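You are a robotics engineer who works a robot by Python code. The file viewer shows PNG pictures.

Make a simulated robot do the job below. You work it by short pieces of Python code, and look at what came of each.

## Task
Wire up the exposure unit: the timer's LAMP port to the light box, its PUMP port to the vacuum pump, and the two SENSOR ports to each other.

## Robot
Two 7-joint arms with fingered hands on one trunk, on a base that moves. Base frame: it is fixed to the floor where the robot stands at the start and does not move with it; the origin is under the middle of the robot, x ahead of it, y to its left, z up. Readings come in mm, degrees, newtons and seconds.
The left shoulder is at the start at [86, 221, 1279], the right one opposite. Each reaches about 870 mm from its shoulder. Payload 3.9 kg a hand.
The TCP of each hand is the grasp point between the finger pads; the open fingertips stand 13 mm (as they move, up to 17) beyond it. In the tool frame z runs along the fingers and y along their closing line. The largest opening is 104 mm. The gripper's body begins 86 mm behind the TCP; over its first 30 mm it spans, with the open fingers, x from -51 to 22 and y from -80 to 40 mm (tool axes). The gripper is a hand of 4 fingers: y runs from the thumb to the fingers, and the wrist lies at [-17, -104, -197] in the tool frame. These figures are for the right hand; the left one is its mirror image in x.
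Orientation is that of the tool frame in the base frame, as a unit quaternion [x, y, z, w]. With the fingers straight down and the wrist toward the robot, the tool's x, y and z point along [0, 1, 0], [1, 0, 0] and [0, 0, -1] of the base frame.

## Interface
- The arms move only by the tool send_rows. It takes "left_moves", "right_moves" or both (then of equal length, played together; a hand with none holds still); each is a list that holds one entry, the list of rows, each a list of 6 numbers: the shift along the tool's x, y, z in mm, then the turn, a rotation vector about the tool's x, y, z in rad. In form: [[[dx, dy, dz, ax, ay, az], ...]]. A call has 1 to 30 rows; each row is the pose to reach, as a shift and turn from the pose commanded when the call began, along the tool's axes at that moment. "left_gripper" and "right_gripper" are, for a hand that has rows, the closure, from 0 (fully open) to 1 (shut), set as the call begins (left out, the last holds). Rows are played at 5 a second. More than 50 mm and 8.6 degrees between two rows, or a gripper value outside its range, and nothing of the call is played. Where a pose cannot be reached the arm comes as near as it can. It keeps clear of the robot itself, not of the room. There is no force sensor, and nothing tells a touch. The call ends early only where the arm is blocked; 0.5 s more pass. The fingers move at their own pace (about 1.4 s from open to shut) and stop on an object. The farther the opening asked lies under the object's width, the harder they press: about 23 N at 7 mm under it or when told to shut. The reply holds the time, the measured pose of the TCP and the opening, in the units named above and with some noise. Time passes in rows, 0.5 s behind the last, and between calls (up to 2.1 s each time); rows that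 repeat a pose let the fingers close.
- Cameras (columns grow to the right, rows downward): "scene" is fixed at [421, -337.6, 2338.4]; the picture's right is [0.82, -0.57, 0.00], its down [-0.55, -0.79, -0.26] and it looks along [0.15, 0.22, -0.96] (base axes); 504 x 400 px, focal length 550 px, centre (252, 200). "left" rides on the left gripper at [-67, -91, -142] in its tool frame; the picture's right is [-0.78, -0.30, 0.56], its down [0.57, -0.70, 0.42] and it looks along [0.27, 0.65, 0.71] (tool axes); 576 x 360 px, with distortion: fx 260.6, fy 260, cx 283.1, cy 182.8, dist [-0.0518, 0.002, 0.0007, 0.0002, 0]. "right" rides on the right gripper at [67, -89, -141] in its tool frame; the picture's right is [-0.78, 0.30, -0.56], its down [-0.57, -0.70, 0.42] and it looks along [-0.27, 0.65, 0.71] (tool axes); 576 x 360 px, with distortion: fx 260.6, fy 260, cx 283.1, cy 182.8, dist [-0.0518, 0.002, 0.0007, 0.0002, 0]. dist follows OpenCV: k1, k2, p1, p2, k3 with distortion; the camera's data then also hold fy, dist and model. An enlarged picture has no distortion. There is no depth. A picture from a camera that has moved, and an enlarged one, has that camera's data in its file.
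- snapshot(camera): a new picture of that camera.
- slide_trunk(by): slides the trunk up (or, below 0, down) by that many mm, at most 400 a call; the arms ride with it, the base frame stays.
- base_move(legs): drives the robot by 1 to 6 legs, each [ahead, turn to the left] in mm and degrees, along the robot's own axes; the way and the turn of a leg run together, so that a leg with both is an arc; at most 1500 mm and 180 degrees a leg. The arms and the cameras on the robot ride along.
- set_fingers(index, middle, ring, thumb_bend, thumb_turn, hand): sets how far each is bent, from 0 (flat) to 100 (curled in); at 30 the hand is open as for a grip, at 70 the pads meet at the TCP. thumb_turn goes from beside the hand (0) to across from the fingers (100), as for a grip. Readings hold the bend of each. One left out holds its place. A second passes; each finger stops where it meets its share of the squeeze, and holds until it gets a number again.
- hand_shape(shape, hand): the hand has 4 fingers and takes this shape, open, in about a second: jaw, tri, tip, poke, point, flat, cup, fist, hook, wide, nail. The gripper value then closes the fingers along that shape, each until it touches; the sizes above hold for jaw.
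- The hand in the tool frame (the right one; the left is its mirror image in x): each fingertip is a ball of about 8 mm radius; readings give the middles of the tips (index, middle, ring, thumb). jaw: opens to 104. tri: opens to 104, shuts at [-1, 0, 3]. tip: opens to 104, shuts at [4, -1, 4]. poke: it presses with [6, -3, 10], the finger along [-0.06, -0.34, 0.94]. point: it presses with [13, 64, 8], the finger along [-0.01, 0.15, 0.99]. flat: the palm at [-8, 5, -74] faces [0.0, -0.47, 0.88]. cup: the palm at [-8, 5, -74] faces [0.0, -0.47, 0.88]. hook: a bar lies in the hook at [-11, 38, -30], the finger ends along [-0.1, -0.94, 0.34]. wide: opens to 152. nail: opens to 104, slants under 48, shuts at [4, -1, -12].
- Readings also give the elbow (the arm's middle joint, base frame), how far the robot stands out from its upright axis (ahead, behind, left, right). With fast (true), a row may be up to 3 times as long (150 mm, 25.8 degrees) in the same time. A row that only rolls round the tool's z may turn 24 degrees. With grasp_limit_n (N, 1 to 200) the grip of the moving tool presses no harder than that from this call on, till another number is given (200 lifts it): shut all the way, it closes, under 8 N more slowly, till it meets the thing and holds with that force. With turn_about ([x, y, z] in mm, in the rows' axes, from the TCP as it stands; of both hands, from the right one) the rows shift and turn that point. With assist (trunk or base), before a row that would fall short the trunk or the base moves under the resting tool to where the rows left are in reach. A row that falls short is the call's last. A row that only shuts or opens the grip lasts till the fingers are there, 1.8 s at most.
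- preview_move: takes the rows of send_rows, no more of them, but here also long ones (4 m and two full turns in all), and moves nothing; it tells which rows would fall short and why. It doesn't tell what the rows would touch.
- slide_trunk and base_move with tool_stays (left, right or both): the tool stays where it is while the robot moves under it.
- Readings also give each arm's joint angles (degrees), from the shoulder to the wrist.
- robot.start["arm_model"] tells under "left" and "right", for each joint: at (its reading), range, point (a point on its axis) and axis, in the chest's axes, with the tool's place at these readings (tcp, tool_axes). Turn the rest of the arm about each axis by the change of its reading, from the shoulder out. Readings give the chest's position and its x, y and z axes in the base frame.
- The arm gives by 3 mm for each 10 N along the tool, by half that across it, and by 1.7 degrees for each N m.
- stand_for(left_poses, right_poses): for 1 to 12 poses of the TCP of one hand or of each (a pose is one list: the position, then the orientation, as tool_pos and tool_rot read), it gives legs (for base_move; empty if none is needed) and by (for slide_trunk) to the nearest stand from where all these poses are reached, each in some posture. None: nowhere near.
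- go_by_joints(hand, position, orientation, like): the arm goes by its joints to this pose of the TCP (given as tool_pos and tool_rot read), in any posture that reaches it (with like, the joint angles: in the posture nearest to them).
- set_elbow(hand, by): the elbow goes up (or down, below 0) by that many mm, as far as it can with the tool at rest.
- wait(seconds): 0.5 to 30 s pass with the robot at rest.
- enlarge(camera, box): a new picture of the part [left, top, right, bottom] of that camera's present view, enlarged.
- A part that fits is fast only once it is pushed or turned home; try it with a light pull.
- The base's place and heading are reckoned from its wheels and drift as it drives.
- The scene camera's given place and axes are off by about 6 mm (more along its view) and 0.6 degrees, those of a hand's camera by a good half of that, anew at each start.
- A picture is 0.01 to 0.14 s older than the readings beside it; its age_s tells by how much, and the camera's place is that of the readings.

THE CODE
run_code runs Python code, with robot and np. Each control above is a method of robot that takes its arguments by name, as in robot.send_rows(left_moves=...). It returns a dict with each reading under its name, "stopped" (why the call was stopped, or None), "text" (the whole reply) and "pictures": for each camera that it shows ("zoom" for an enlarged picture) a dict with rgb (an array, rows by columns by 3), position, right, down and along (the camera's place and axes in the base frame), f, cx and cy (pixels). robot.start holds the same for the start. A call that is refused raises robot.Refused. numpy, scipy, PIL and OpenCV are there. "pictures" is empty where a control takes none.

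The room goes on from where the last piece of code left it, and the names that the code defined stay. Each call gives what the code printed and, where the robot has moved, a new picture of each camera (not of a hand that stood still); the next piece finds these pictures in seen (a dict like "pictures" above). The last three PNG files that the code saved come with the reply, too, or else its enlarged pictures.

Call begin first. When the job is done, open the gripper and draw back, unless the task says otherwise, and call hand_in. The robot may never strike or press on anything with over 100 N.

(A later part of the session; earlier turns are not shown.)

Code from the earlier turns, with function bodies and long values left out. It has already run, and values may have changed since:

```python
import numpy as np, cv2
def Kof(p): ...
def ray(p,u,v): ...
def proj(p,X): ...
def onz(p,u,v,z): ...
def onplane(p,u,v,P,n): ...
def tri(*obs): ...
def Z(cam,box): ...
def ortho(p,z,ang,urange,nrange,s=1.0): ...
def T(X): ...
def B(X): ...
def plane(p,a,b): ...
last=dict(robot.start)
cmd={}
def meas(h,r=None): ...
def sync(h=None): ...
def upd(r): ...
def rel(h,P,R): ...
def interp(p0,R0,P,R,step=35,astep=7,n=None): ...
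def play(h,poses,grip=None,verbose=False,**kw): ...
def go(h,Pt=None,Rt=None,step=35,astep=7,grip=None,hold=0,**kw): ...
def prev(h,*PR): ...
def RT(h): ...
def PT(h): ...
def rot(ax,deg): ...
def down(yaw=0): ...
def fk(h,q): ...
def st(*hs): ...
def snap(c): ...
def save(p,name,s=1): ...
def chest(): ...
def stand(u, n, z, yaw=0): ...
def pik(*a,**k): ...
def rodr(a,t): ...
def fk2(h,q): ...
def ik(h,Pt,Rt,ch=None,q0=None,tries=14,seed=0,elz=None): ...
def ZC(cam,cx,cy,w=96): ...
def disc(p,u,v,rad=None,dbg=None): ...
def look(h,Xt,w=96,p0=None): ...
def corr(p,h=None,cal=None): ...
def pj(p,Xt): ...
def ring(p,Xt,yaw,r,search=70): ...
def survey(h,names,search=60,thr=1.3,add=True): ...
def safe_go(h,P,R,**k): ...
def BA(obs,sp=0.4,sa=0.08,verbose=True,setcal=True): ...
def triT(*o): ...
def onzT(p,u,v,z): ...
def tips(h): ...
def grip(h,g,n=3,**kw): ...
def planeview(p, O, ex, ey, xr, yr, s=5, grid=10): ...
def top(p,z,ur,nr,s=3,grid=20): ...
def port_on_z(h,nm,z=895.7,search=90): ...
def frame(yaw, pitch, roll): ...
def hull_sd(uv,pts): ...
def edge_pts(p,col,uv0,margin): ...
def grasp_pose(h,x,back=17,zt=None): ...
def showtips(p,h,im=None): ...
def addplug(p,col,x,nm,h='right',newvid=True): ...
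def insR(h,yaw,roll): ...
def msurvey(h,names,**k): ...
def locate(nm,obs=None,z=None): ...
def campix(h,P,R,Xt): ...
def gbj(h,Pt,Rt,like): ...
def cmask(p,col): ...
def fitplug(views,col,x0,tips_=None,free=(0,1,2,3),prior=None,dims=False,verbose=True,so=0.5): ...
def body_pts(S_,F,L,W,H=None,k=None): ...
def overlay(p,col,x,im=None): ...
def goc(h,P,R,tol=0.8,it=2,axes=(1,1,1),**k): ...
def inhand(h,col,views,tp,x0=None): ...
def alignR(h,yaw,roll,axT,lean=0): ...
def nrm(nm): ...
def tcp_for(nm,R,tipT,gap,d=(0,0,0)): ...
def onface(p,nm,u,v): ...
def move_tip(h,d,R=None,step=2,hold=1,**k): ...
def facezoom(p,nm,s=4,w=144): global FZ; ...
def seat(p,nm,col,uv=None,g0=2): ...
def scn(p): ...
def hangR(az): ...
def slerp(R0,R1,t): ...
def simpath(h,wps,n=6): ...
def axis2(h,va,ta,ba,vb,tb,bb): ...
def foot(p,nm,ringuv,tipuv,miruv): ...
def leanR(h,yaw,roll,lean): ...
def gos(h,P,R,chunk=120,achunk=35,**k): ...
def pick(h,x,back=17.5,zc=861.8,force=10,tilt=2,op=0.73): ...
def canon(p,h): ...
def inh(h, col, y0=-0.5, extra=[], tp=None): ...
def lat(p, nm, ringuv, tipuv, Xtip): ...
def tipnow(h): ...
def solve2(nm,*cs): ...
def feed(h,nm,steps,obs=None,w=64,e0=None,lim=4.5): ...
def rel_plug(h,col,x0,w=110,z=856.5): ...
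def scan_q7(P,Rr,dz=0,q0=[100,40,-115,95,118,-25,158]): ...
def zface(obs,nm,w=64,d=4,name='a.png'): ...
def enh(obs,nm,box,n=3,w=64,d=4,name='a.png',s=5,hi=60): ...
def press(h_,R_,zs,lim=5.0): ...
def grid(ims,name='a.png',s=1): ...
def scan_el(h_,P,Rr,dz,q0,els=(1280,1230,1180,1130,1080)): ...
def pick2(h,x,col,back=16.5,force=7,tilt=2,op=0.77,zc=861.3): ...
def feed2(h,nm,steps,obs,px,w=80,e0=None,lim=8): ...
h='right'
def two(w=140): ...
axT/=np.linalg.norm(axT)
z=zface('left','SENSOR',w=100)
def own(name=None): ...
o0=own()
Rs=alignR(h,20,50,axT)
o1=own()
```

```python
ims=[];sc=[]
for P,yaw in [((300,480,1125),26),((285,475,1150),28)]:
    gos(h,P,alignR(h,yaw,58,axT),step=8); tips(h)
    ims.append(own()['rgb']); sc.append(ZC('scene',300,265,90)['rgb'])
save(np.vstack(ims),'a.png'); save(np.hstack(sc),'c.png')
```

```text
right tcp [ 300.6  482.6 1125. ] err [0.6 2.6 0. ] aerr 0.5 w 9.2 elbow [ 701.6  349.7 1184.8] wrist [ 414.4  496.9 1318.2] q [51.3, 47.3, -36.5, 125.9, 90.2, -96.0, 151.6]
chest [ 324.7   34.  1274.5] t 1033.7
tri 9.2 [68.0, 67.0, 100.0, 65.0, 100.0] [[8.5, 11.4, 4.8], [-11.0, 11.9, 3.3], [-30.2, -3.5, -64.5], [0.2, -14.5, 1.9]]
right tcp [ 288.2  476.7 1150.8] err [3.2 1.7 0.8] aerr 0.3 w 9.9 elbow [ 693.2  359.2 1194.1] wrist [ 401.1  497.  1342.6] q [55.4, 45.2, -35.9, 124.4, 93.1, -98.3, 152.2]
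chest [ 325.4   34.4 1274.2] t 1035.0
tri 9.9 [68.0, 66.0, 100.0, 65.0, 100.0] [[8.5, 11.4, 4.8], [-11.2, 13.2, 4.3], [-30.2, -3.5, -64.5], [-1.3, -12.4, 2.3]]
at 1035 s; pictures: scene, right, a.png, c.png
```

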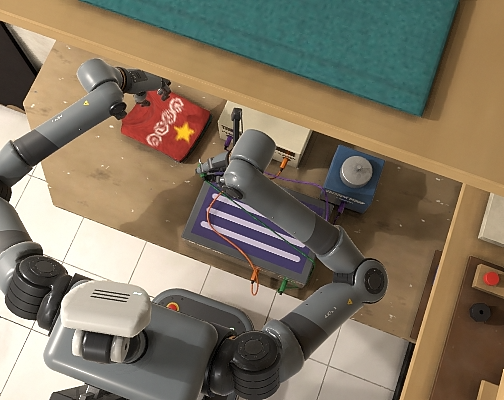

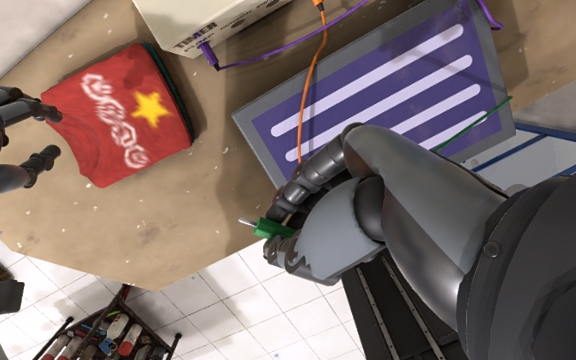

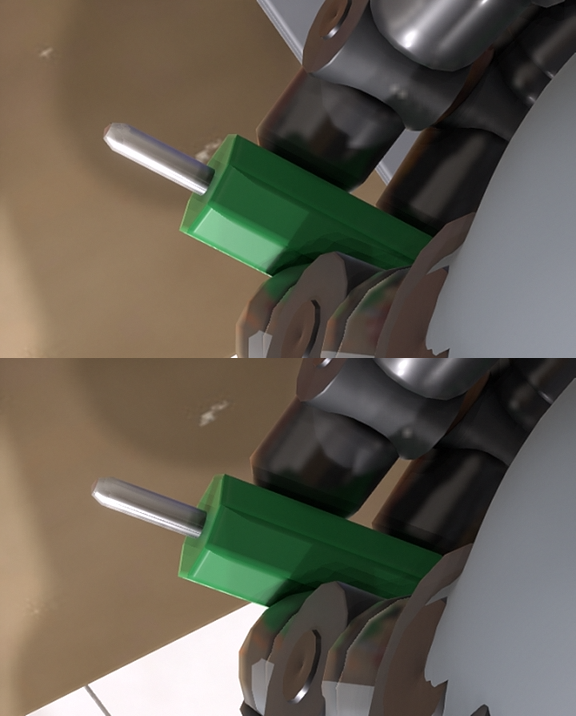

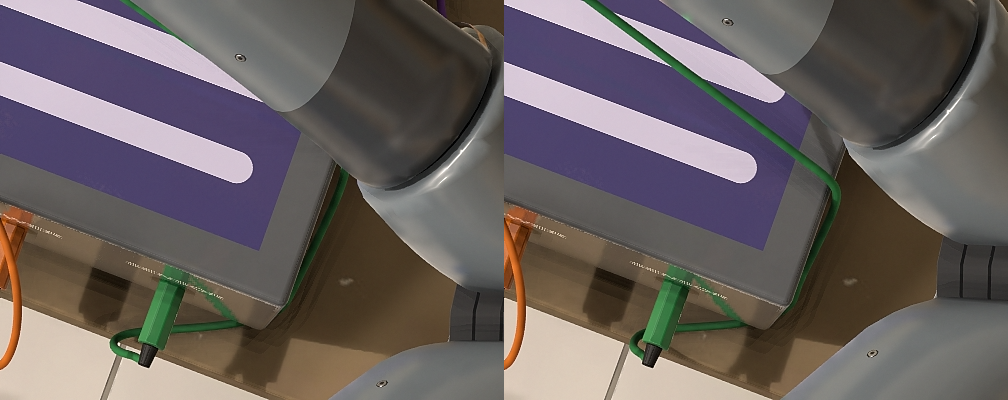

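```python
gos(h,[340,500,1110],alignR(h,20,52,axT),step=15); tips(h)
print(T(np.zeros(3)),T(np.array([100,0,0.])), {k:v for k,v in last.items() if 'base' in k})
ps=snap('scene'); s0=robot.start['pictures']['scene']
for uv in [(0,399),(130,399),(250,399),(503,399),(0,250)]:
    print(uv,onzT(ps,*uv,0))
print([ (z,onzT(ps,100,52,z),onzT(ps,400,148,z)) for z in (1400,1500,1600,1700,1800)])
save(np.hstack([s0['rgb'],ps['rgb']]),'a.png',1)
save(own(),'b.png')
```

```text
right tcp [ 341.3  502.7 1114.1] err [1.3 2.7 4.1] aerr 0.3 w 8.6 elbow [ 725.5  336.3 1194.9] wrist [ 437.   499.6 1315.5] q [50.4, 52.2, -36.7, 126.9, 87.4, -98.0, 153.5]
chest [ 325.5   34.6 1273.1] t 1036.6
tri 8.6 [68.0, 69.0, 100.0, 66.0, 100.0] [[8.5, 11.4, 4.8], [-10.7, 9.6, 3.3], [-30.2, -3.5, -64.5], [1.0, -13.6, 3.0]]
[0. 0. 0.] [56.5 82.5  0. ] {}
(0, 399) [-362.3 -379.5    0. ]
(130, 399) [ 125.7 -194.6    0. ]
(250, 399) [576.2 -24.    0. ]
(503, 399) [1526.   335.8    0. ]
(0, 250) [-645.   160.4    0. ]
[(1400, array([  50.3,  567.3, 1400. ]), array([ 642.5,  582.9, 1400. ])), (1500, array([  99.9,  523.5, 1500. ]), array([ 629.1,  537.5, 1500. ])), (1600, array([ 149.6,  479.8, 1600. ]), array([ 615.6,  492.1, 1600. ])), (1700, array([ 199.3,  436. , 1700. ]), array([ 602.2,  446.6, 1700. ])), (1800, array([ 249. ,  392.3, 1800. ]), array([ 588.8,  401.2, 1800. ]))]
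at 1037 s; pictures: scene, right, a.png, b.png
```

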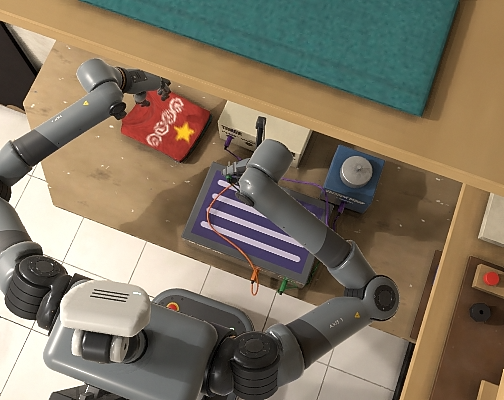

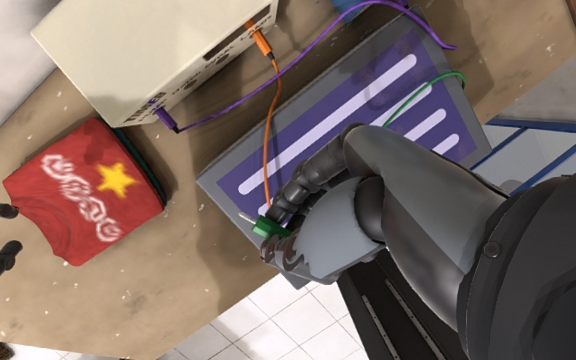

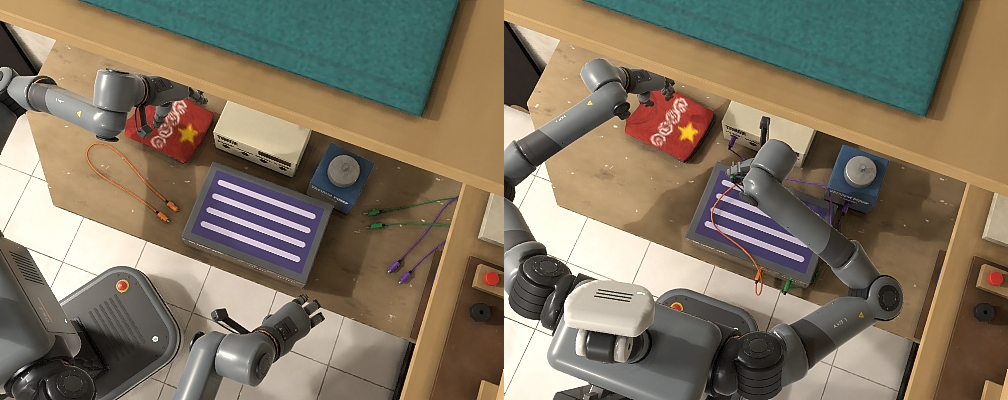

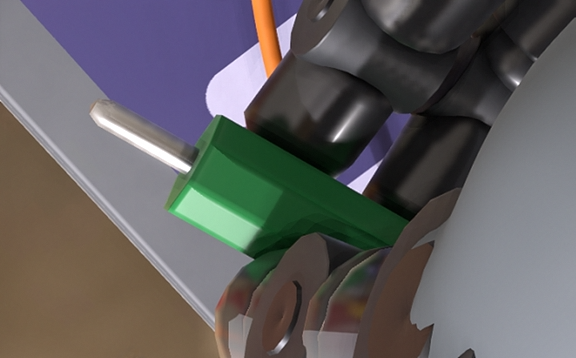

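```python
RU=rot('u',60)@down(-25)
simpath('left',[([60,660,1100],down(-30)),([60,670,1130],RU)])
go('left',[60,660,1100],down(-30)); go('left',[60,670,1130],RU); st('left')
pl=snap('left'); save(pl,'a.png',2)
```

```text
[  60  660 1100] m 38 [ 52.  75. -45. 106.  81. -58.  11.] elbow [-150.  257. 1262.] wrist [  -7.  578. 1296.]
[  60  670 1130] m 33 [  3.  47. -15. 111. -29. -10.  53.] elbow [-106.  138. 1072.] wrist [   1.  456. 1152.]
left tcp [  58.7  667.3 1128.1] err [-1.3 -2.7 -1.9] aerr 0.2 w 28.0 elbow [ -79.4  133.  1050.9] wrist [  -0.9  453.5 1152.5] q [1.9, 40.2, -12.0, 115.8, -5.6, -14.1, 23.5]
chest [ 325.    34.3 1273. ] t 1039.9
at 1040 s; pictures: scene, left, a.png
```

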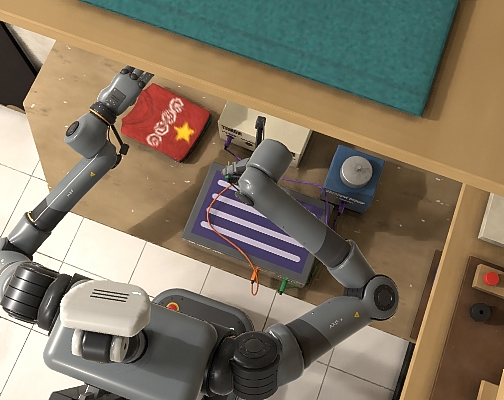

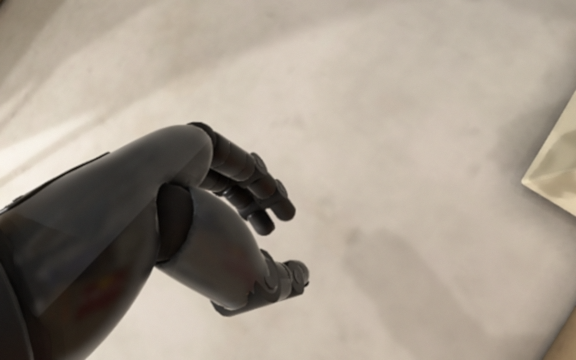

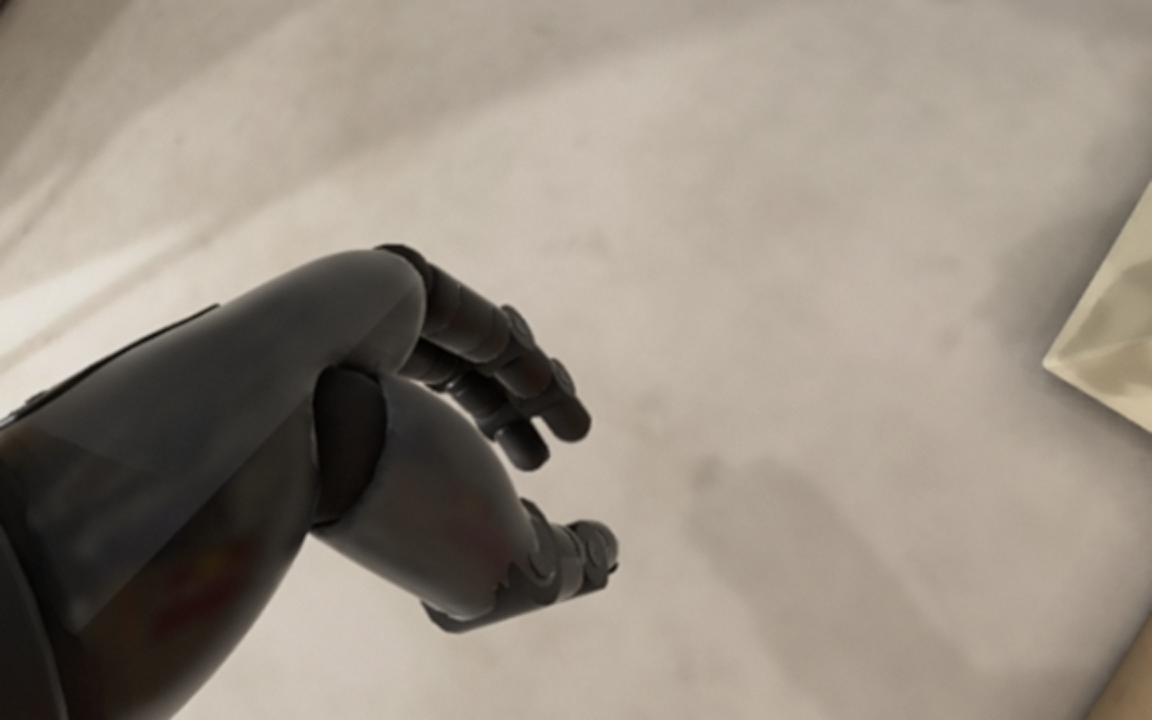

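```python
pc=corr(pl,'left'); o,d=ray(pc,5,3); o=T(o); d=T(d); print(o+d*(816-o[1])/d[1])
go('left',[60,660,1100],down(-30)); st('left')
for P,yw in [((-60,520,1130),60),((-120,420,1130),120),((-150,380,1130),150)]:
    print(P,yw,scan_el('left',np.array(P,float),down(yw),0,last['left_joint angles'],els=(1250,)))
simpath('left',[([-20,560,1130],down(40)),([-120,420,1130],down(120))])
```

```text
[  69.1  816.  1928.1]
left tcp [  57.8  657.5 1098.6] err [-2.2 -2.5 -1.4] aerr 0.2 w 28.0 elbow [-146.3  258.1 1241. ] wrist [  -8.5  575.9 1296.2] q [47.1, 71.7, -38.3, 105.7, 78.3, -61.8, 9.9]
chest [ 325.    33.8 1272.5] t 1042.3
(-60, 520, 1130) 60 ['m11 e[-183, 169, 1294] q[30, 92, -26, 133, 59, -101, 106]']
(-120, 420, 1130) 120 []
(-150, 380, 1130) 150 []
[ -20  560 1130] m 12 [ 58.  96. -58. 132.  60. -83.  95.] elbow [-174.  185. 1337.] wrist [  34.  469. 1327.]
[-120  420 1130] m 2 [  80.  107.  -79.  133.   90. -113.  159.] elbow [-172.  142. 1374.] wrist [ -21.  458. 1327.]
at 1042 s; pictures: scene, left
```

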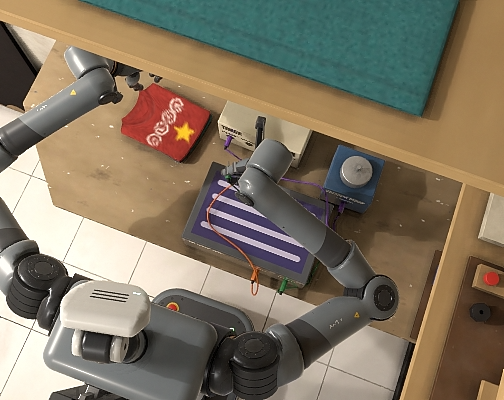

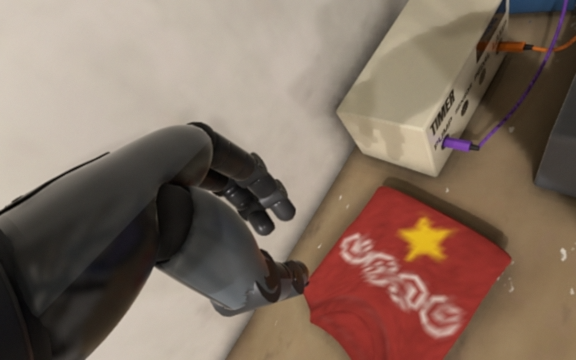

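```python
for P,yw in [((0,500,1100),-100),((-40,450,1100),-130),((-60,420,1080),-150),((-100,420,1050),-160)]:
    print(P,yw,scan_el('left',np.array(P,float),down(yw),0,last['left_joint angles'],els=(1280,)))
simpath('left',[([20,560,1100],down(-80)),([-40,450,1080],down(-130))])
R_=down(-130); print(R_@np.array([0.27,0.65,0.71]))
```

```text
(0, 500, 1100) -100 ['m26 e[-178, 192, 1274] q[34, 85, -23, 105, 127, -88, -71]']
(-40, 450, 1100) -130 ['m11 e[-179, 185, 1302] q[40, 91, -32, 105, 132, -103, -100]']
(-60, 420, 1080) -150 ['m7 e[-178, 179, 1318] q[45, 94, -42, 110, 130, -107, -119]']
(-100, 420, 1050) -160 ['m6 e[-177, 184, 1321] q[50, 94, -54, 106, 123, -108, -134]']
[  20  560 1100] m 34 [ 36.  76. -22. 102. 114. -81. -51.] elbow [-166.  220. 1242.] wrist [ -86.  558. 1297.]
[ -40  450 1080] m 17 [  49.   93.  -46.  105.  133.  -98. -104.] elbow [-176.  188. 1318.] wrist [-109.  530. 1277.]
[ 0.7 -0.2 -0.7]
at 1042 s; pictures: none, as the robot has not moved
```

```python
go('left',[20,560,1100],down(-80)); go('left',[-40,470,1080],down(-130)); upd(robot.set_elbow(hand='left',by=60)); go('left',[-110,440,1060],down(-165)); st('left')
pl=snap('left'); im=pl['rgb'].copy(); pc=corr(pl,'left')
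im=cv2.resize(im,None,fx=2,fy=2,interpolation=cv2.INTER_CUBIC)
for zz,col in ((0,(255,0,0)),):
    poly=[(25,-200),(25,-560),(625,-560),(625,-200)]
    pts=np.array([proj(pc,B([x,y,zz])) for x,y in poly])*2
    cv2.polylines(im,[pts.astype(np.int32)],True,col,1)
save(im,'a.png')
```

```text
left tcp [-110.1  437.4 1057.4] err [-0.1 -2.6 -2.6] aerr 0.1 w 28.0 elbow [-174.7  199.5 1305.5] wrist [-121.8  541.5 1254. ] q [46.3, 89.6, -47.6, 102.3, 118.0, -114.0, -137.6]
chest [ 324.7   33.1 1276.8] t 1049.0
at 1049 s; pictures: scene, left, a.png
```

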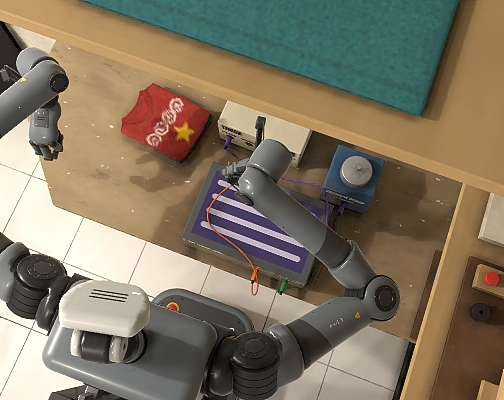

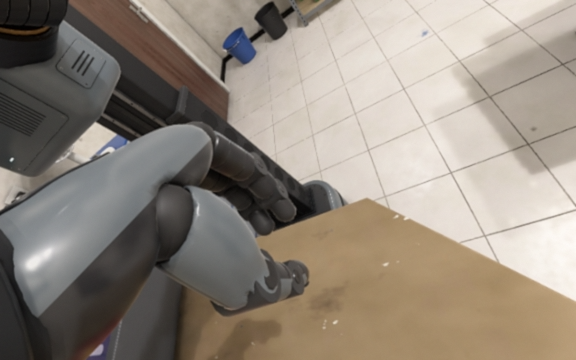

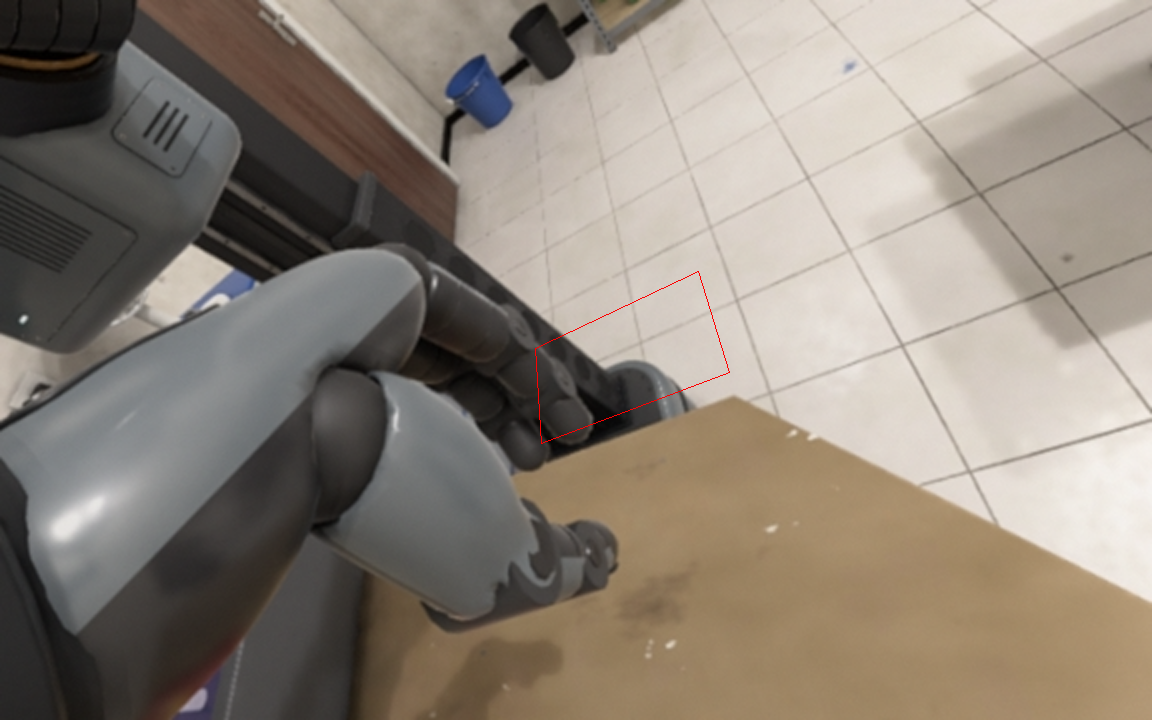

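```python
zref=z; print(zref.get('cam'), onface(zref,'SENSOR',262,212.5))
go('left',[-40,470,1080],down(-130)); go('left',[20,560,1100],down(-80)); go('left',[60,640,1100],down(-62)); st('left')
for P,yw,rl in [((400,640,1060),10,40),((420,660,1060),10,30),((440,680,1060),10,25),((400,660,1060),10,45)]:
    print(P,yw,rl,scan_el(h,np.array(P,float),alignR(h,yw,rl,axT),0,last['right_joint angles'],els=(1200,1300,1400)))
```

```text
left [324.4 663.6 897.9]
left tcp [  57.5  639.4 1098. ] err [-2.5 -0.6 -2. ] aerr 0.1 w 28.0 elbow [-144.4  269.1 1289. ] wrist [ -43.   604.3 1295.8] q [60.5, 75.8, -51.9, 95.9, 110.9, -62.9, -34.6]
chest [ 324.1   34.  1276.6] t 1053.6
(400, 640, 1060) 10 40 ['m21 e[698, 367, 1232] q[63, 50, -54, 101, 78, -93, 146]', 'm25 e[703, 370, 1308] q[80, 58, -76, 102, 91, -80, 147]', 'm26 e[684, 369, 1376] q[98, 58, -98, 101, 103, -67, 145]']
(420, 660, 1060) 10 30 ['m16 e[680, 379, 1241] q[67, 48, -58, 96, 73, -99, 144]', 'm25 e[684, 382, 1313] q[83, 54, -78, 97, 86, -86, 147]', 'm25 e[664, 380, 1377] q[99, 54, -99, 97, 98, -74, 146]']
(440, 680, 1060) 10 25 ['m14 e[670, 385, 1245] q[69, 46, -60, 91, 69, -101, 141]', 'm26 e[673, 387, 1314] q[84, 52, -80, 92, 83, -88, 144]', 'm28 e[654, 385, 1375] q[99, 52, -100, 92, 96, -77, 144]']
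(400, 660, 1060) 10 45 ['m24 e[693, 369, 1229] q[63, 49, -52, 95, 81, -90, 141]', 'm30 e[699, 372, 1305] q[79, 57, -75, 96, 95, -76, 141]', 'm33 e[681, 373, 1369] q[96, 57, -97, 95, 108, -64, 139]']
at 1054 s; pictures: scene, left
```

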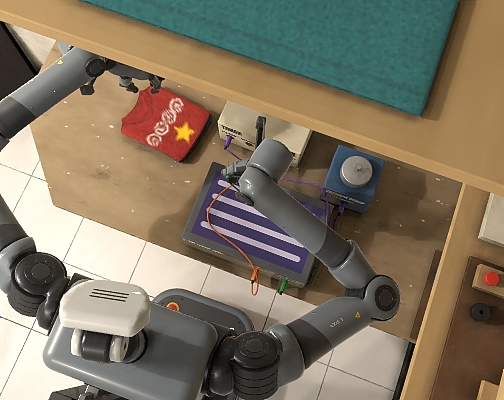

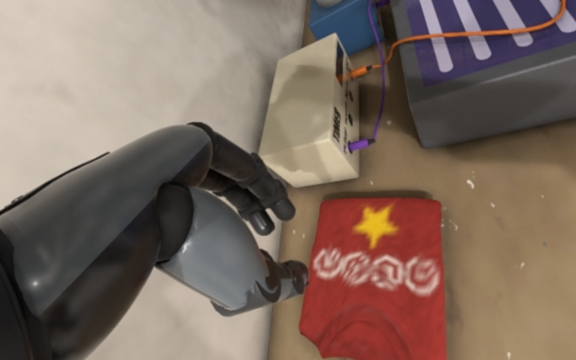

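```python
RB=alignR(h,10,35,axT)
gos(h,[420,580,1090],alignR(h,14,45,axT),step=20)
gos(h,[460,680,1075],RB,step=20); tips(h)
save(ZC('scene',305,260,110),'c.png',2)
```

```text
right tcp [ 420.8  583.4 1093.5] err [0.8 3.4 3.5] aerr 0.4 w 8.5 elbow [ 736.7  327.8 1209.6] wrist [ 489.2  561.8 1304. ] q [51.2, 56.5, -38.9, 115.1, 82.1, -98.5, 144.6]
chest [ 324.1   34.  1276.6] t 1055.3
right tcp [ 460.4  680.7 1077. ] err [0.4 0.7 2. ] aerr 0.6 w 8.5 elbow [ 694.5  369.  1227.8] wrist [ 492.2  649.4 1295.1] q [61.6, 48.7, -47.7, 91.6, 72.3, -100.2, 135.4]
chest [ 324.2   34.  1276.6] t 1057.3
tri 8.5 [68.0, 69.0, 100.0, 66.0, 100.0] [[8.5, 11.4, 4.8], [-10.7, 9.6, 3.3], [-30.2, -3.5, -64.5], [1.0, -13.6, 3.0]]
at 1057 s; pictures: scene, right, c.png
```

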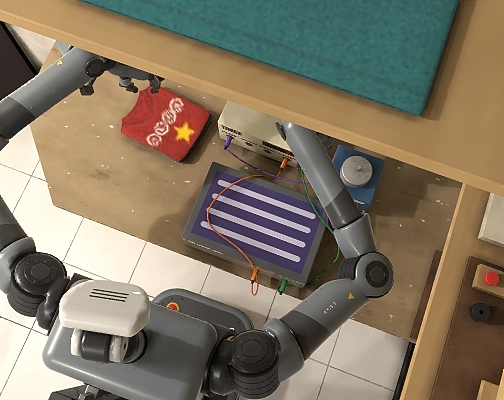

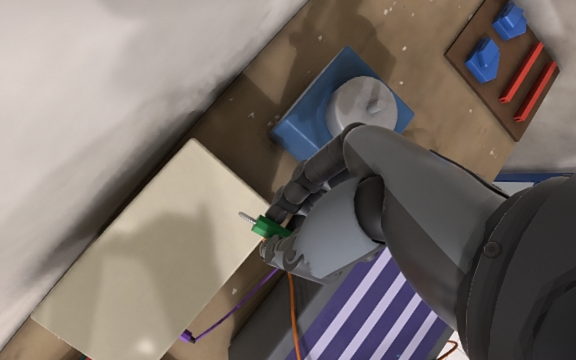

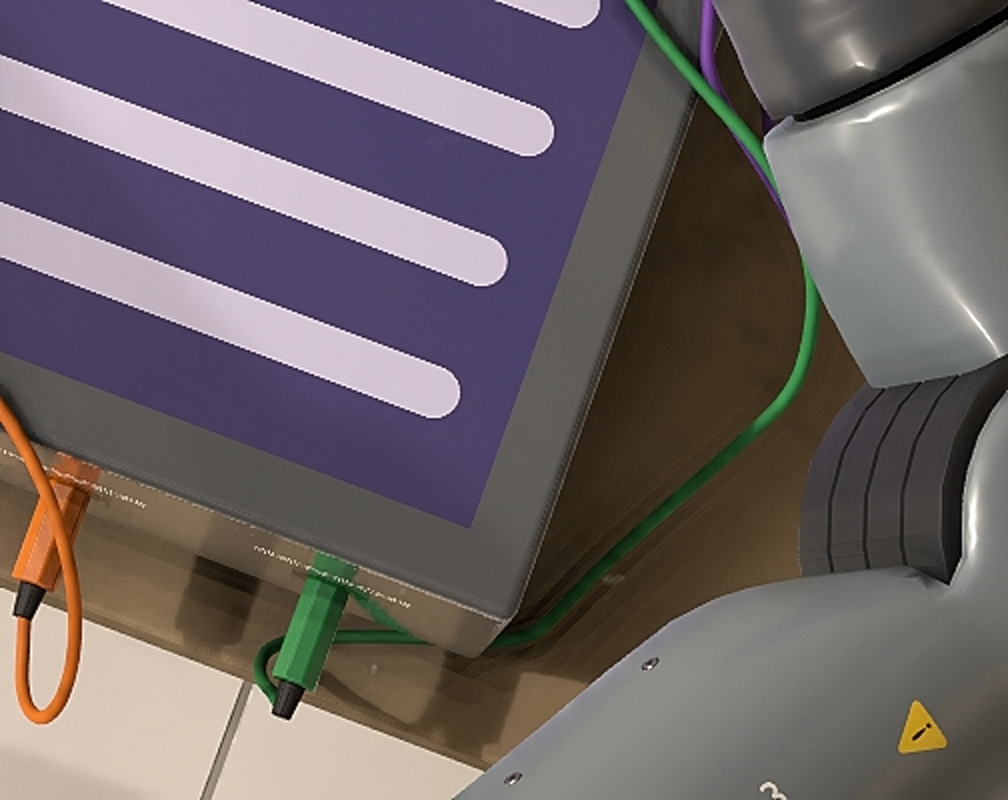

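```python
def bm(d):
    p0={k:meas(k) for k in ('left','right')}; t0=last['clock']; c0=np.array(last['chest position'])
    r=upd(robot.base_move(legs=[[d,0]]))
    for k in p0:
        p1,R1=meas(k); dR=R1@p0[k][1].T
        cmd[k]=(p1+(cmd[k][0]-p0[k][0]),dR@cmd[k][1])
    print('dt %.1f'%(last['clock']-t0),'chest',T(last['chest position']),'fwd',T(np.array(last['chest axes'])[0]).round(4).tolist())
    return r
print(T(np.array(last['chest axes'])[0]).round(4).tolist())
r=bm(-90); r=bm(-90)
RB=alignR(h,10,32,axT)
gos(h,PT(h)+[-25,25,15],RB,step=20); tips(h)
save(ZC('scene',295,255,140),'c.png',2)
```

```text
[-0.0257, 0.9997, 0.0]
dt 1.7 chest [ 329.1  -57.  1275.1] fwd [-0.0276, 0.9996, -0.0014]
dt 1.8 chest [ 329.8 -151.  1275.9] fwd [-0.0276, 0.9996, -0.0012]
right tcp [ 441.   520.7 1090.8] err [ 2.7 -0.6  2.6] aerr 0.6 w 8.5 elbow [ 661.4  207.4 1239.5] wrist [ 462.6  487.6 1312. ] q [68.2, 42.2, -50.7, 82.5, 70.2, -101.9, 134.2]
chest [ 330.7 -151.9 1277.4] t 1062.5
tri 8.5 [68.0, 69.0, 100.0, 66.0, 100.0] [[8.5, 11.4, 4.8], [-10.7, 9.6, 3.3], [-30.2, -3.5, -64.5], [0.7, -14.4, 2.4]]
at 1062 s; pictures: scene, right, left, c.png
```

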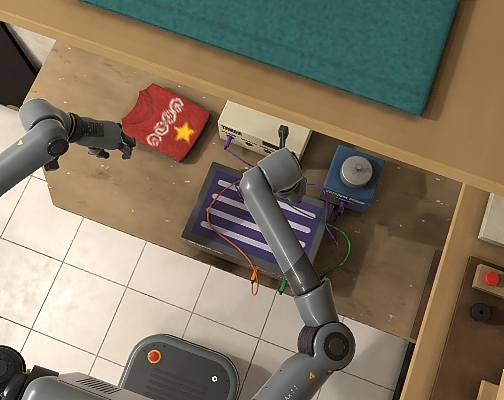

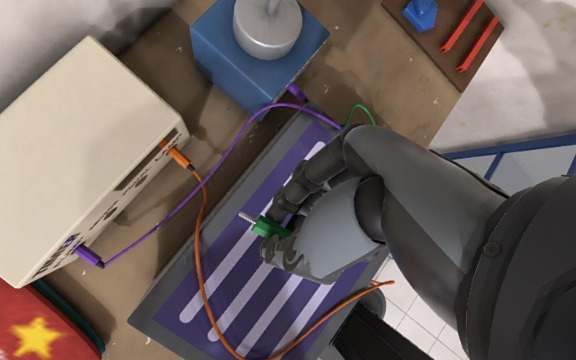

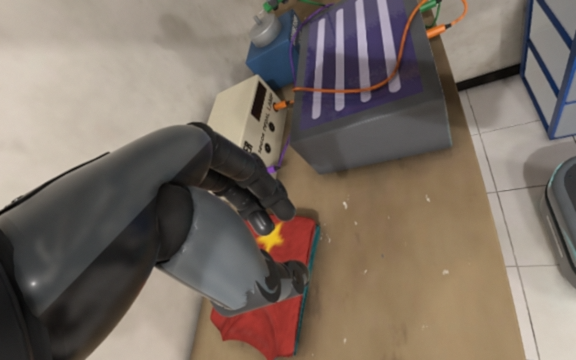

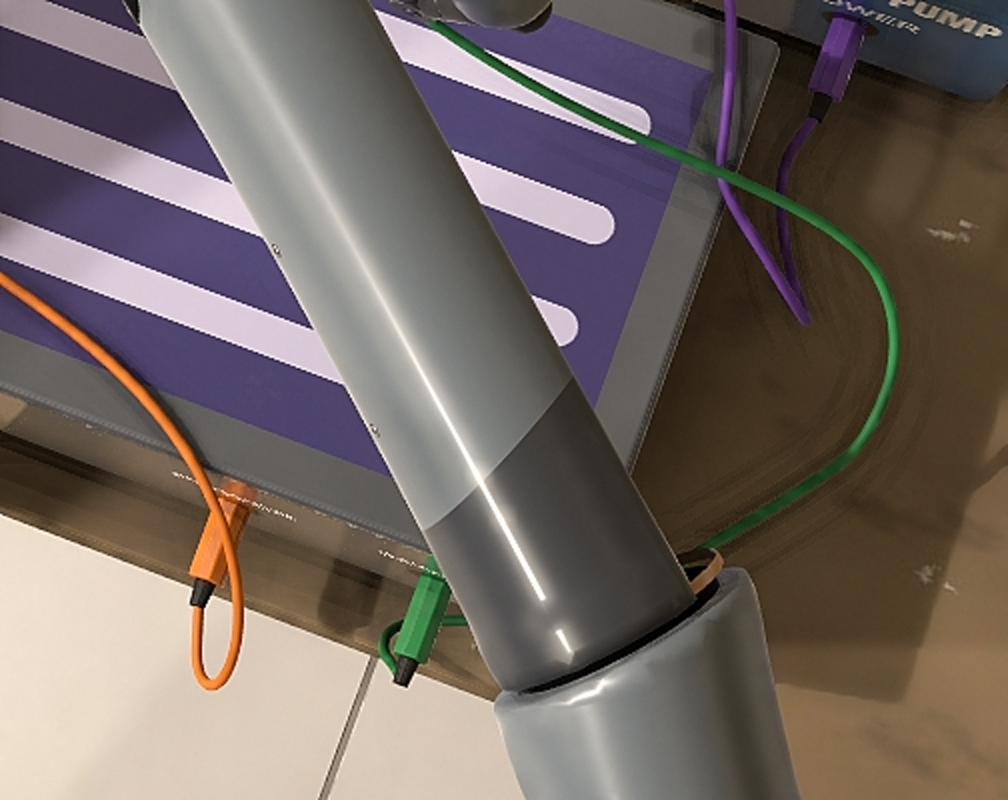

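```python
r=bm(-90); r=bm(-80); r=bm(-70); st(h); tips(h)
save(ZC('scene',295,275,160),'c.png',2)
```

```text
dt 1.7 chest [ 332.9 -240.7 1277. ] fwd [-0.0271, 0.9996, -0.001]
dt 1.7 chest [ 335.2 -324.4 1277. ] fwd [-0.0274, 0.9996, 0.0009]
dt 1.9 chest [ 336.7 -399.5 1276.1] fwd [-0.0261, 0.9997, 0.0038]
right tcp [ 447.9  274.  1094.1] err [ 2.7 -0.6  2.6] aerr 0.6 w 8.5 elbow [ 666.6  -41.4 1236.1] wrist [ 469.5  239.7 1313.2] q [68.2, 42.2, -50.7, 82.5, 70.2, -101.9, 134.2]
chest [ 336.7 -399.5 1276.1] t 1067.8
tri 8.5 [68.0, 69.0, 100.0, 66.0, 100.0] [[8.5, 11.4, 4.8], [-10.7, 9.6, 3.3], [-30.2, -3.5, -64.5], [0.7, -14.4, 2.4]]
at 1068 s; pictures: scene, right, left, c.png
```

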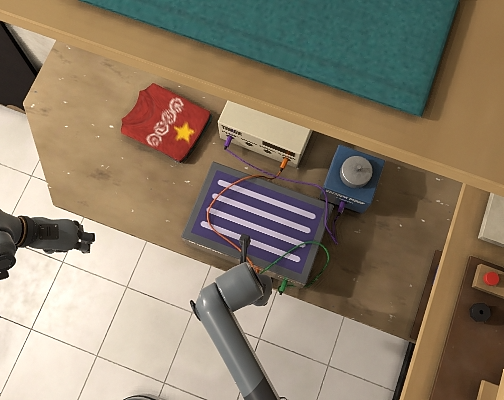

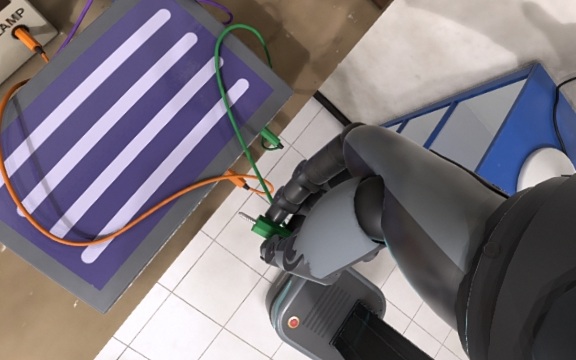

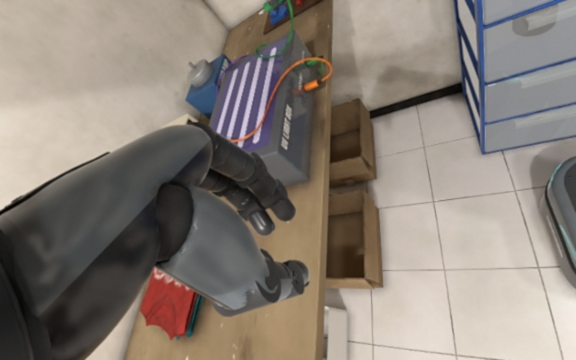

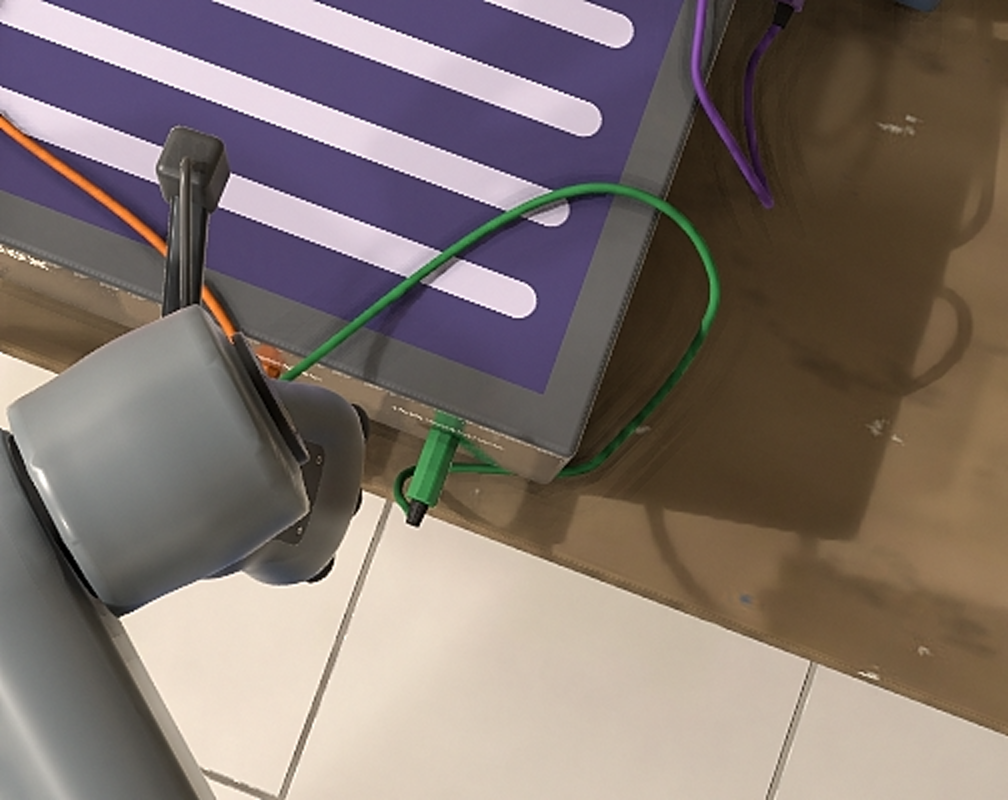

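```python
def tr(d):
    p0={k:meas(k) for k in ('left','right')}
    r=upd(robot.slide_trunk(by=d))
    for k in p0:
        p1,R1=meas(k); cmd[k]=(p1+(cmd[k][0]-p0[k][0]),cmd[k][1])
    print('chest',T(last['chest position']))
gos(h,PT(h)+[25,-30,0],RB,step=15)
tr(110); st(h); tips(h)
a=ZC('scene',300,275,110); b=look('right',np.array([580,340,900.]),w=160); o=own()
save(a,'c.png',2); save(np.vstack([b['rgb'],o['rgb']]),'a.png')
```

```text
right tcp [ 474.2  246.  1090.5] err [ 4.   1.4 -1. ] aerr 0.8 w 8.5 elbow [ 707.5  -59.4 1230.6] wrist [ 494.4  212.8 1310.7] q [62.8, 48.8, -47.5, 93.4, 71.4, -103.4, 136.8]
chest [ 336.7 -395.2 1276.1] t 1069.4
chest [ 337.  -392.9 1385.8]
right tcp [ 471.3  248.3 1201. ] err [ 4.   1.4 -1. ] aerr 0.6 w 8.5 elbow [ 705.6  -57.6 1345.2] wrist [ 494.2  215.9 1421.6] q [63.4, 49.0, -48.0, 93.2, 72.0, -103.2, 136.8]
chest [ 337.  -392.9 1385.8] t 1071.3
tri 8.5 [68.0, 69.0, 100.0, 66.0, 100.0] [[8.5, 11.4, 4.8], [-10.7, 9.6, 3.3], [-30.2, -3.5, -64.5], [0.7, -14.4, 2.4]]
at 1071 s; pictures: scene, right, left, c.png, a.png
```

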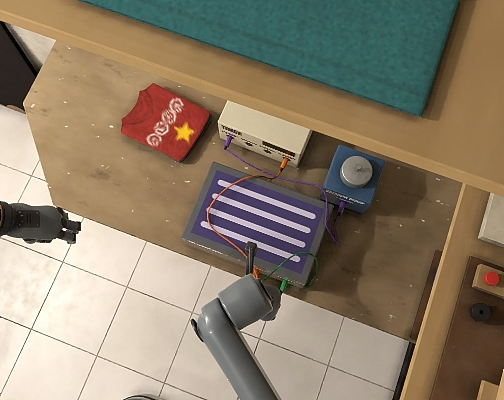

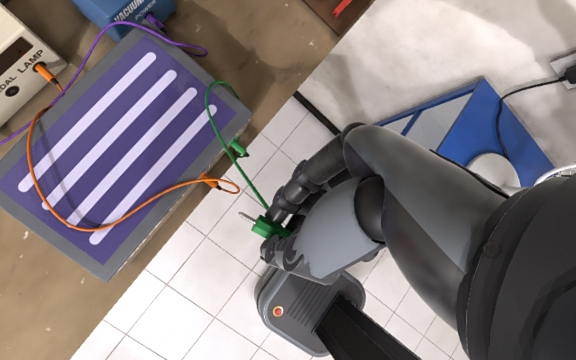

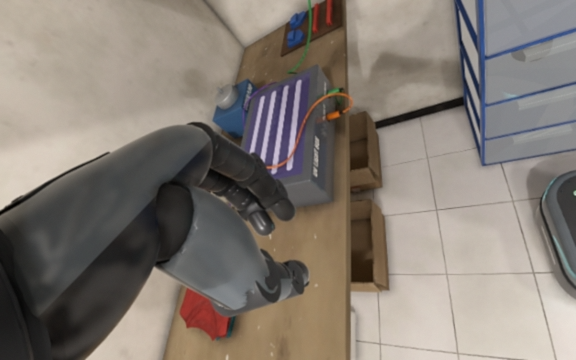

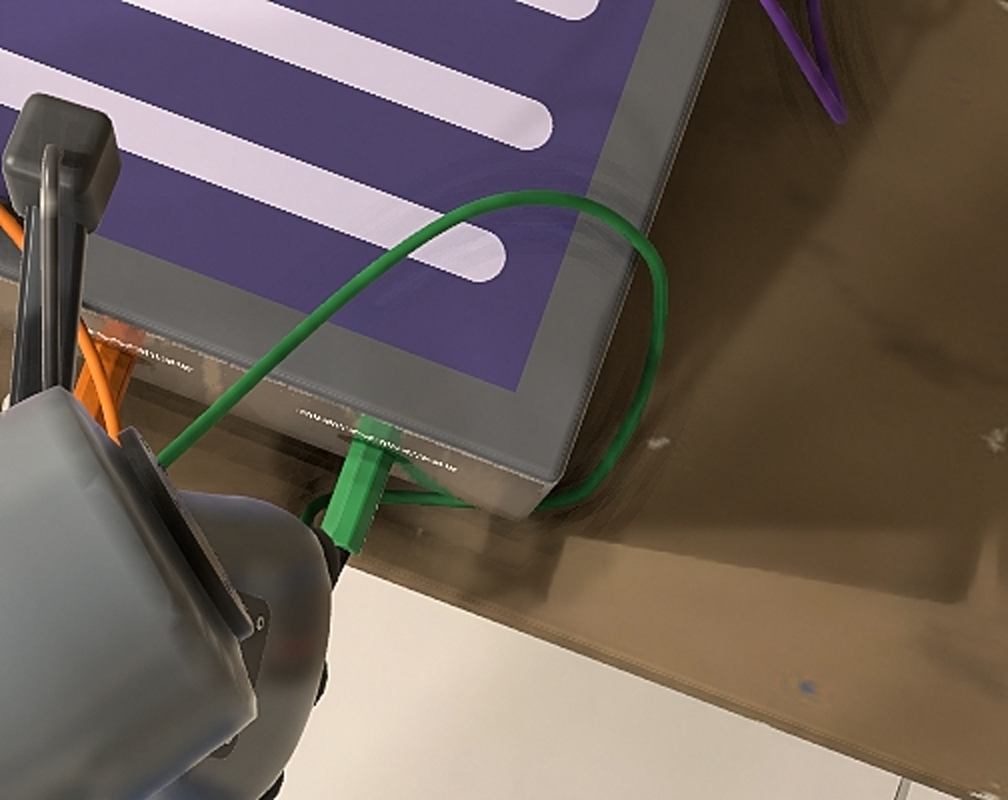

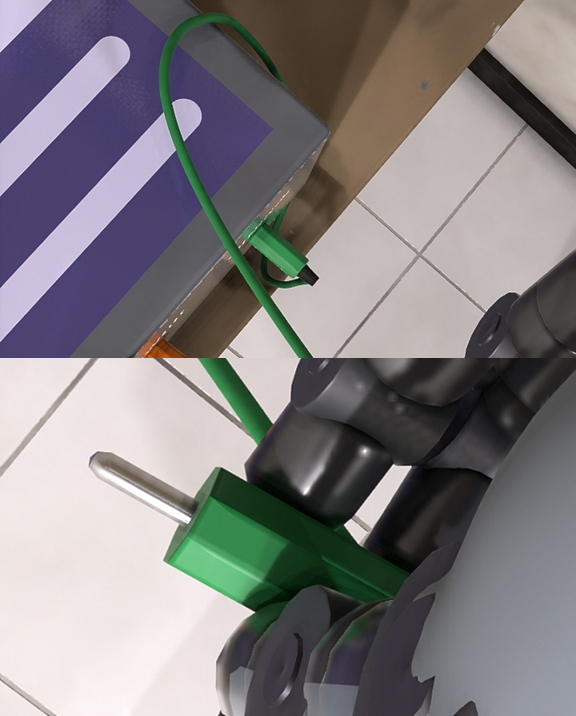

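```python
gos(h,PT(h)+[-35,25,0],RB,step=15)
RL=rot('n',-35)@down(-75)
print(prev('left',(PT('left'),RL)))
go('left',PT('left')+[20,0,0],RL); st('left')
pl=snap('left'); save(pl,'a.png',2)
```

```text
right tcp [ 437.4  273.1 1203.2] err [5.  1.2 1.2] aerr 0.6 w 8.5 elbow [ 662.7  -33.7 1347.2] wrist [ 457.7  239.8 1423.7] q [68.4, 41.6, -50.5, 83.7, 70.3, -102.8, 135.9]
chest [ 335.3 -394.2 1385.4] t 1073.0
every row is in reach
left fingertips at the last pose, as now bent (base frame): [[221.0, 42.0, 1219.0], [235.0, 56.0, 1216.0], [210.0, 112.0, 1245.0], [197.0, 72.0, 1194.0]]
left tcp [  88.4  210.1 1207.4] err [-6.5  2.1 -3.7] aerr 0.4 w 28.0 elbow [-117.7 -150.  1334.4] wrist [-110.6  198.9 1307.2] q [47.5, 64.3, -35.3, 72.4, 143.1, -74.2, -68.6]
chest [ 336.1 -394.6 1387.7] t 1074.7
at 1075 s; pictures: scene, right, left, a.png
```

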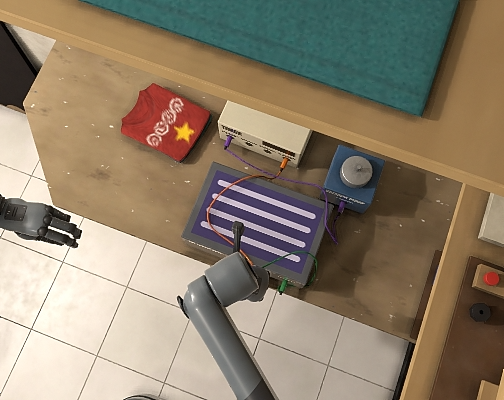

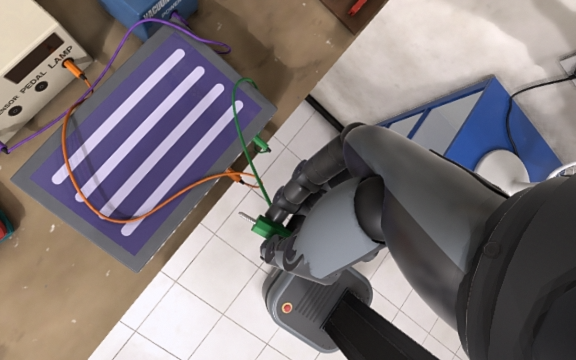

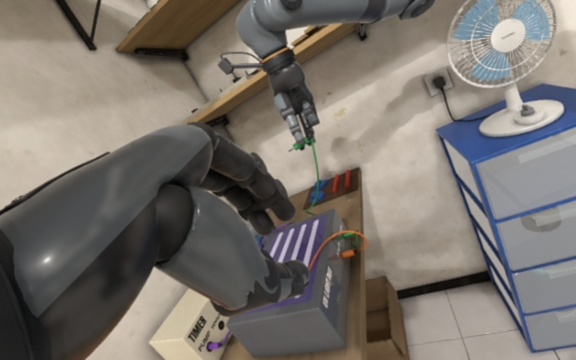

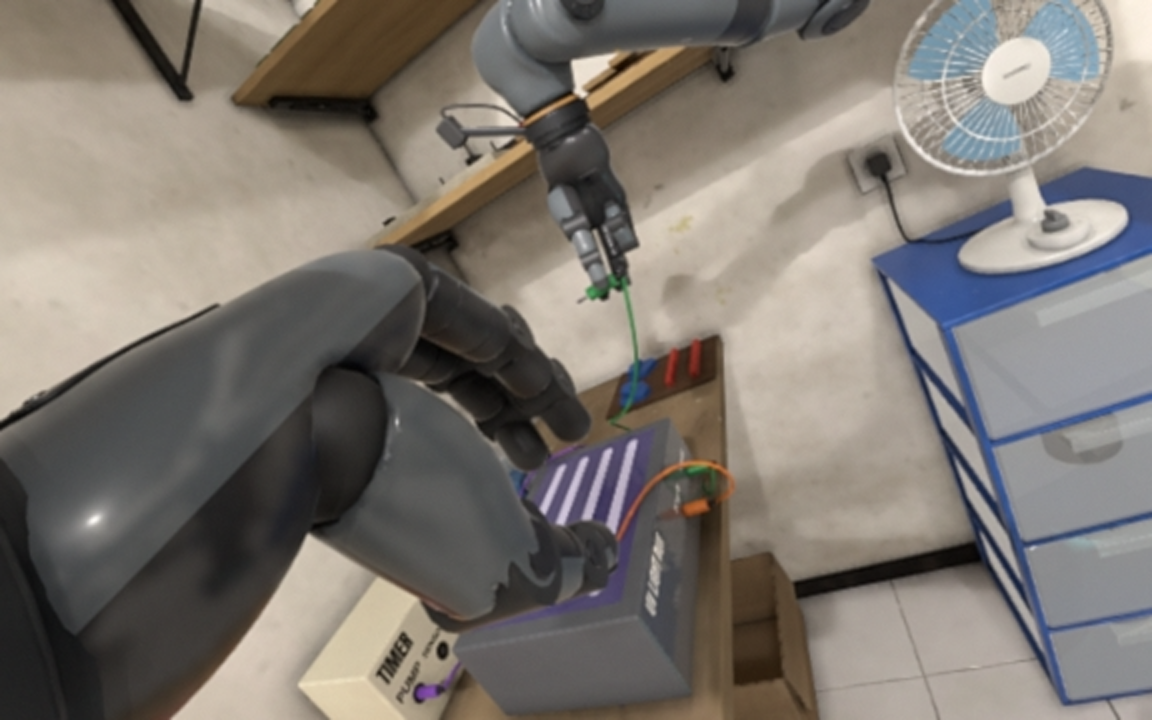

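```python
pr=snap('right'); pl['cam']='left'; pr['cam']='right'
try:
    X,e=triT((pl,521,118),(pr,503,180)); print('fan base',X,e)
    pc=corr(pl,'left'); o,d=ray(pc,508,35); o=T(o); d=T(d)
    for uu in (X[0]-100,X[0]-50,X[0]): print(o+d*(uu-o[0])/d[0])
    o2,d2=ray(pc,449,50); d2=T(d2); print('left rim',o+d2*(X[0]-70-o[0])/d2[0])
    print('cab corner',triT((pl,437,130),(pr,494,75)))
except Exception as ex: print(ex)
st(h)
```

```text
fan base [ 943.2 -255.7  859.3] [4. 4.]
[ 843.2 -245.1 1141.7]
[ 893.2 -266.  1133.7]
[ 943.2 -286.9 1125.7]
left rim [ 873.2 -111.5 1174. ]
cab corner (array([1152.8,  -44.6,  863.5]), array([1., 1.]))
right tcp [ 437.   272.7 1202. ] err [4.7 0.8 0. ] aerr 0.6 w 8.5 elbow [ 666.8  -33.5 1348.3] wrist [ 458.6  239.1 1422.8] q [68.1, 41.6, -50.6, 83.8, 70.1, -102.5, 135.9]
chest [ 336.1 -394.6 1387.7] t 1074.7
at 1075 s; pictures: none, as the robot has not moved
```

```python
go('left',PT('left')+[0,0,-90],RL)
ims=[]
for d in (50,25):
    tr(d); tips(h); print(T(meas(h)[0]))
    a=ZC('scene',300,275,70); ims.append(np.vstack([cv2.resize(a['rgb'],(576,457)),own()['rgb']]))
save(np.hstack(ims),'a.png')
```

```text
chest [ 335.3 -393.1 1436. ]
tri 8.5 [68.0, 69.0, 100.0, 66.0, 100.0] [[8.5, 11.4, 4.8], [-10.7, 9.6, 3.3], [-30.2, -3.5, -64.5], [0.7, -14.4, 2.4]]
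[ 438.6  272.6 1251.5]
chest [ 335.5 -393.3 1459.4]
tri 8.5 [68.0, 69.0, 100.0, 66.0, 100.0] [[8.5, 11.4, 4.8], [-10.7, 9.6, 3.3], [-30.2, -3.5, -64.5], [0.7, -14.4, 2.4]]
[ 436.4  272.2 1277. ]
at 1078 s; pictures: scene, right, left, a.png
```

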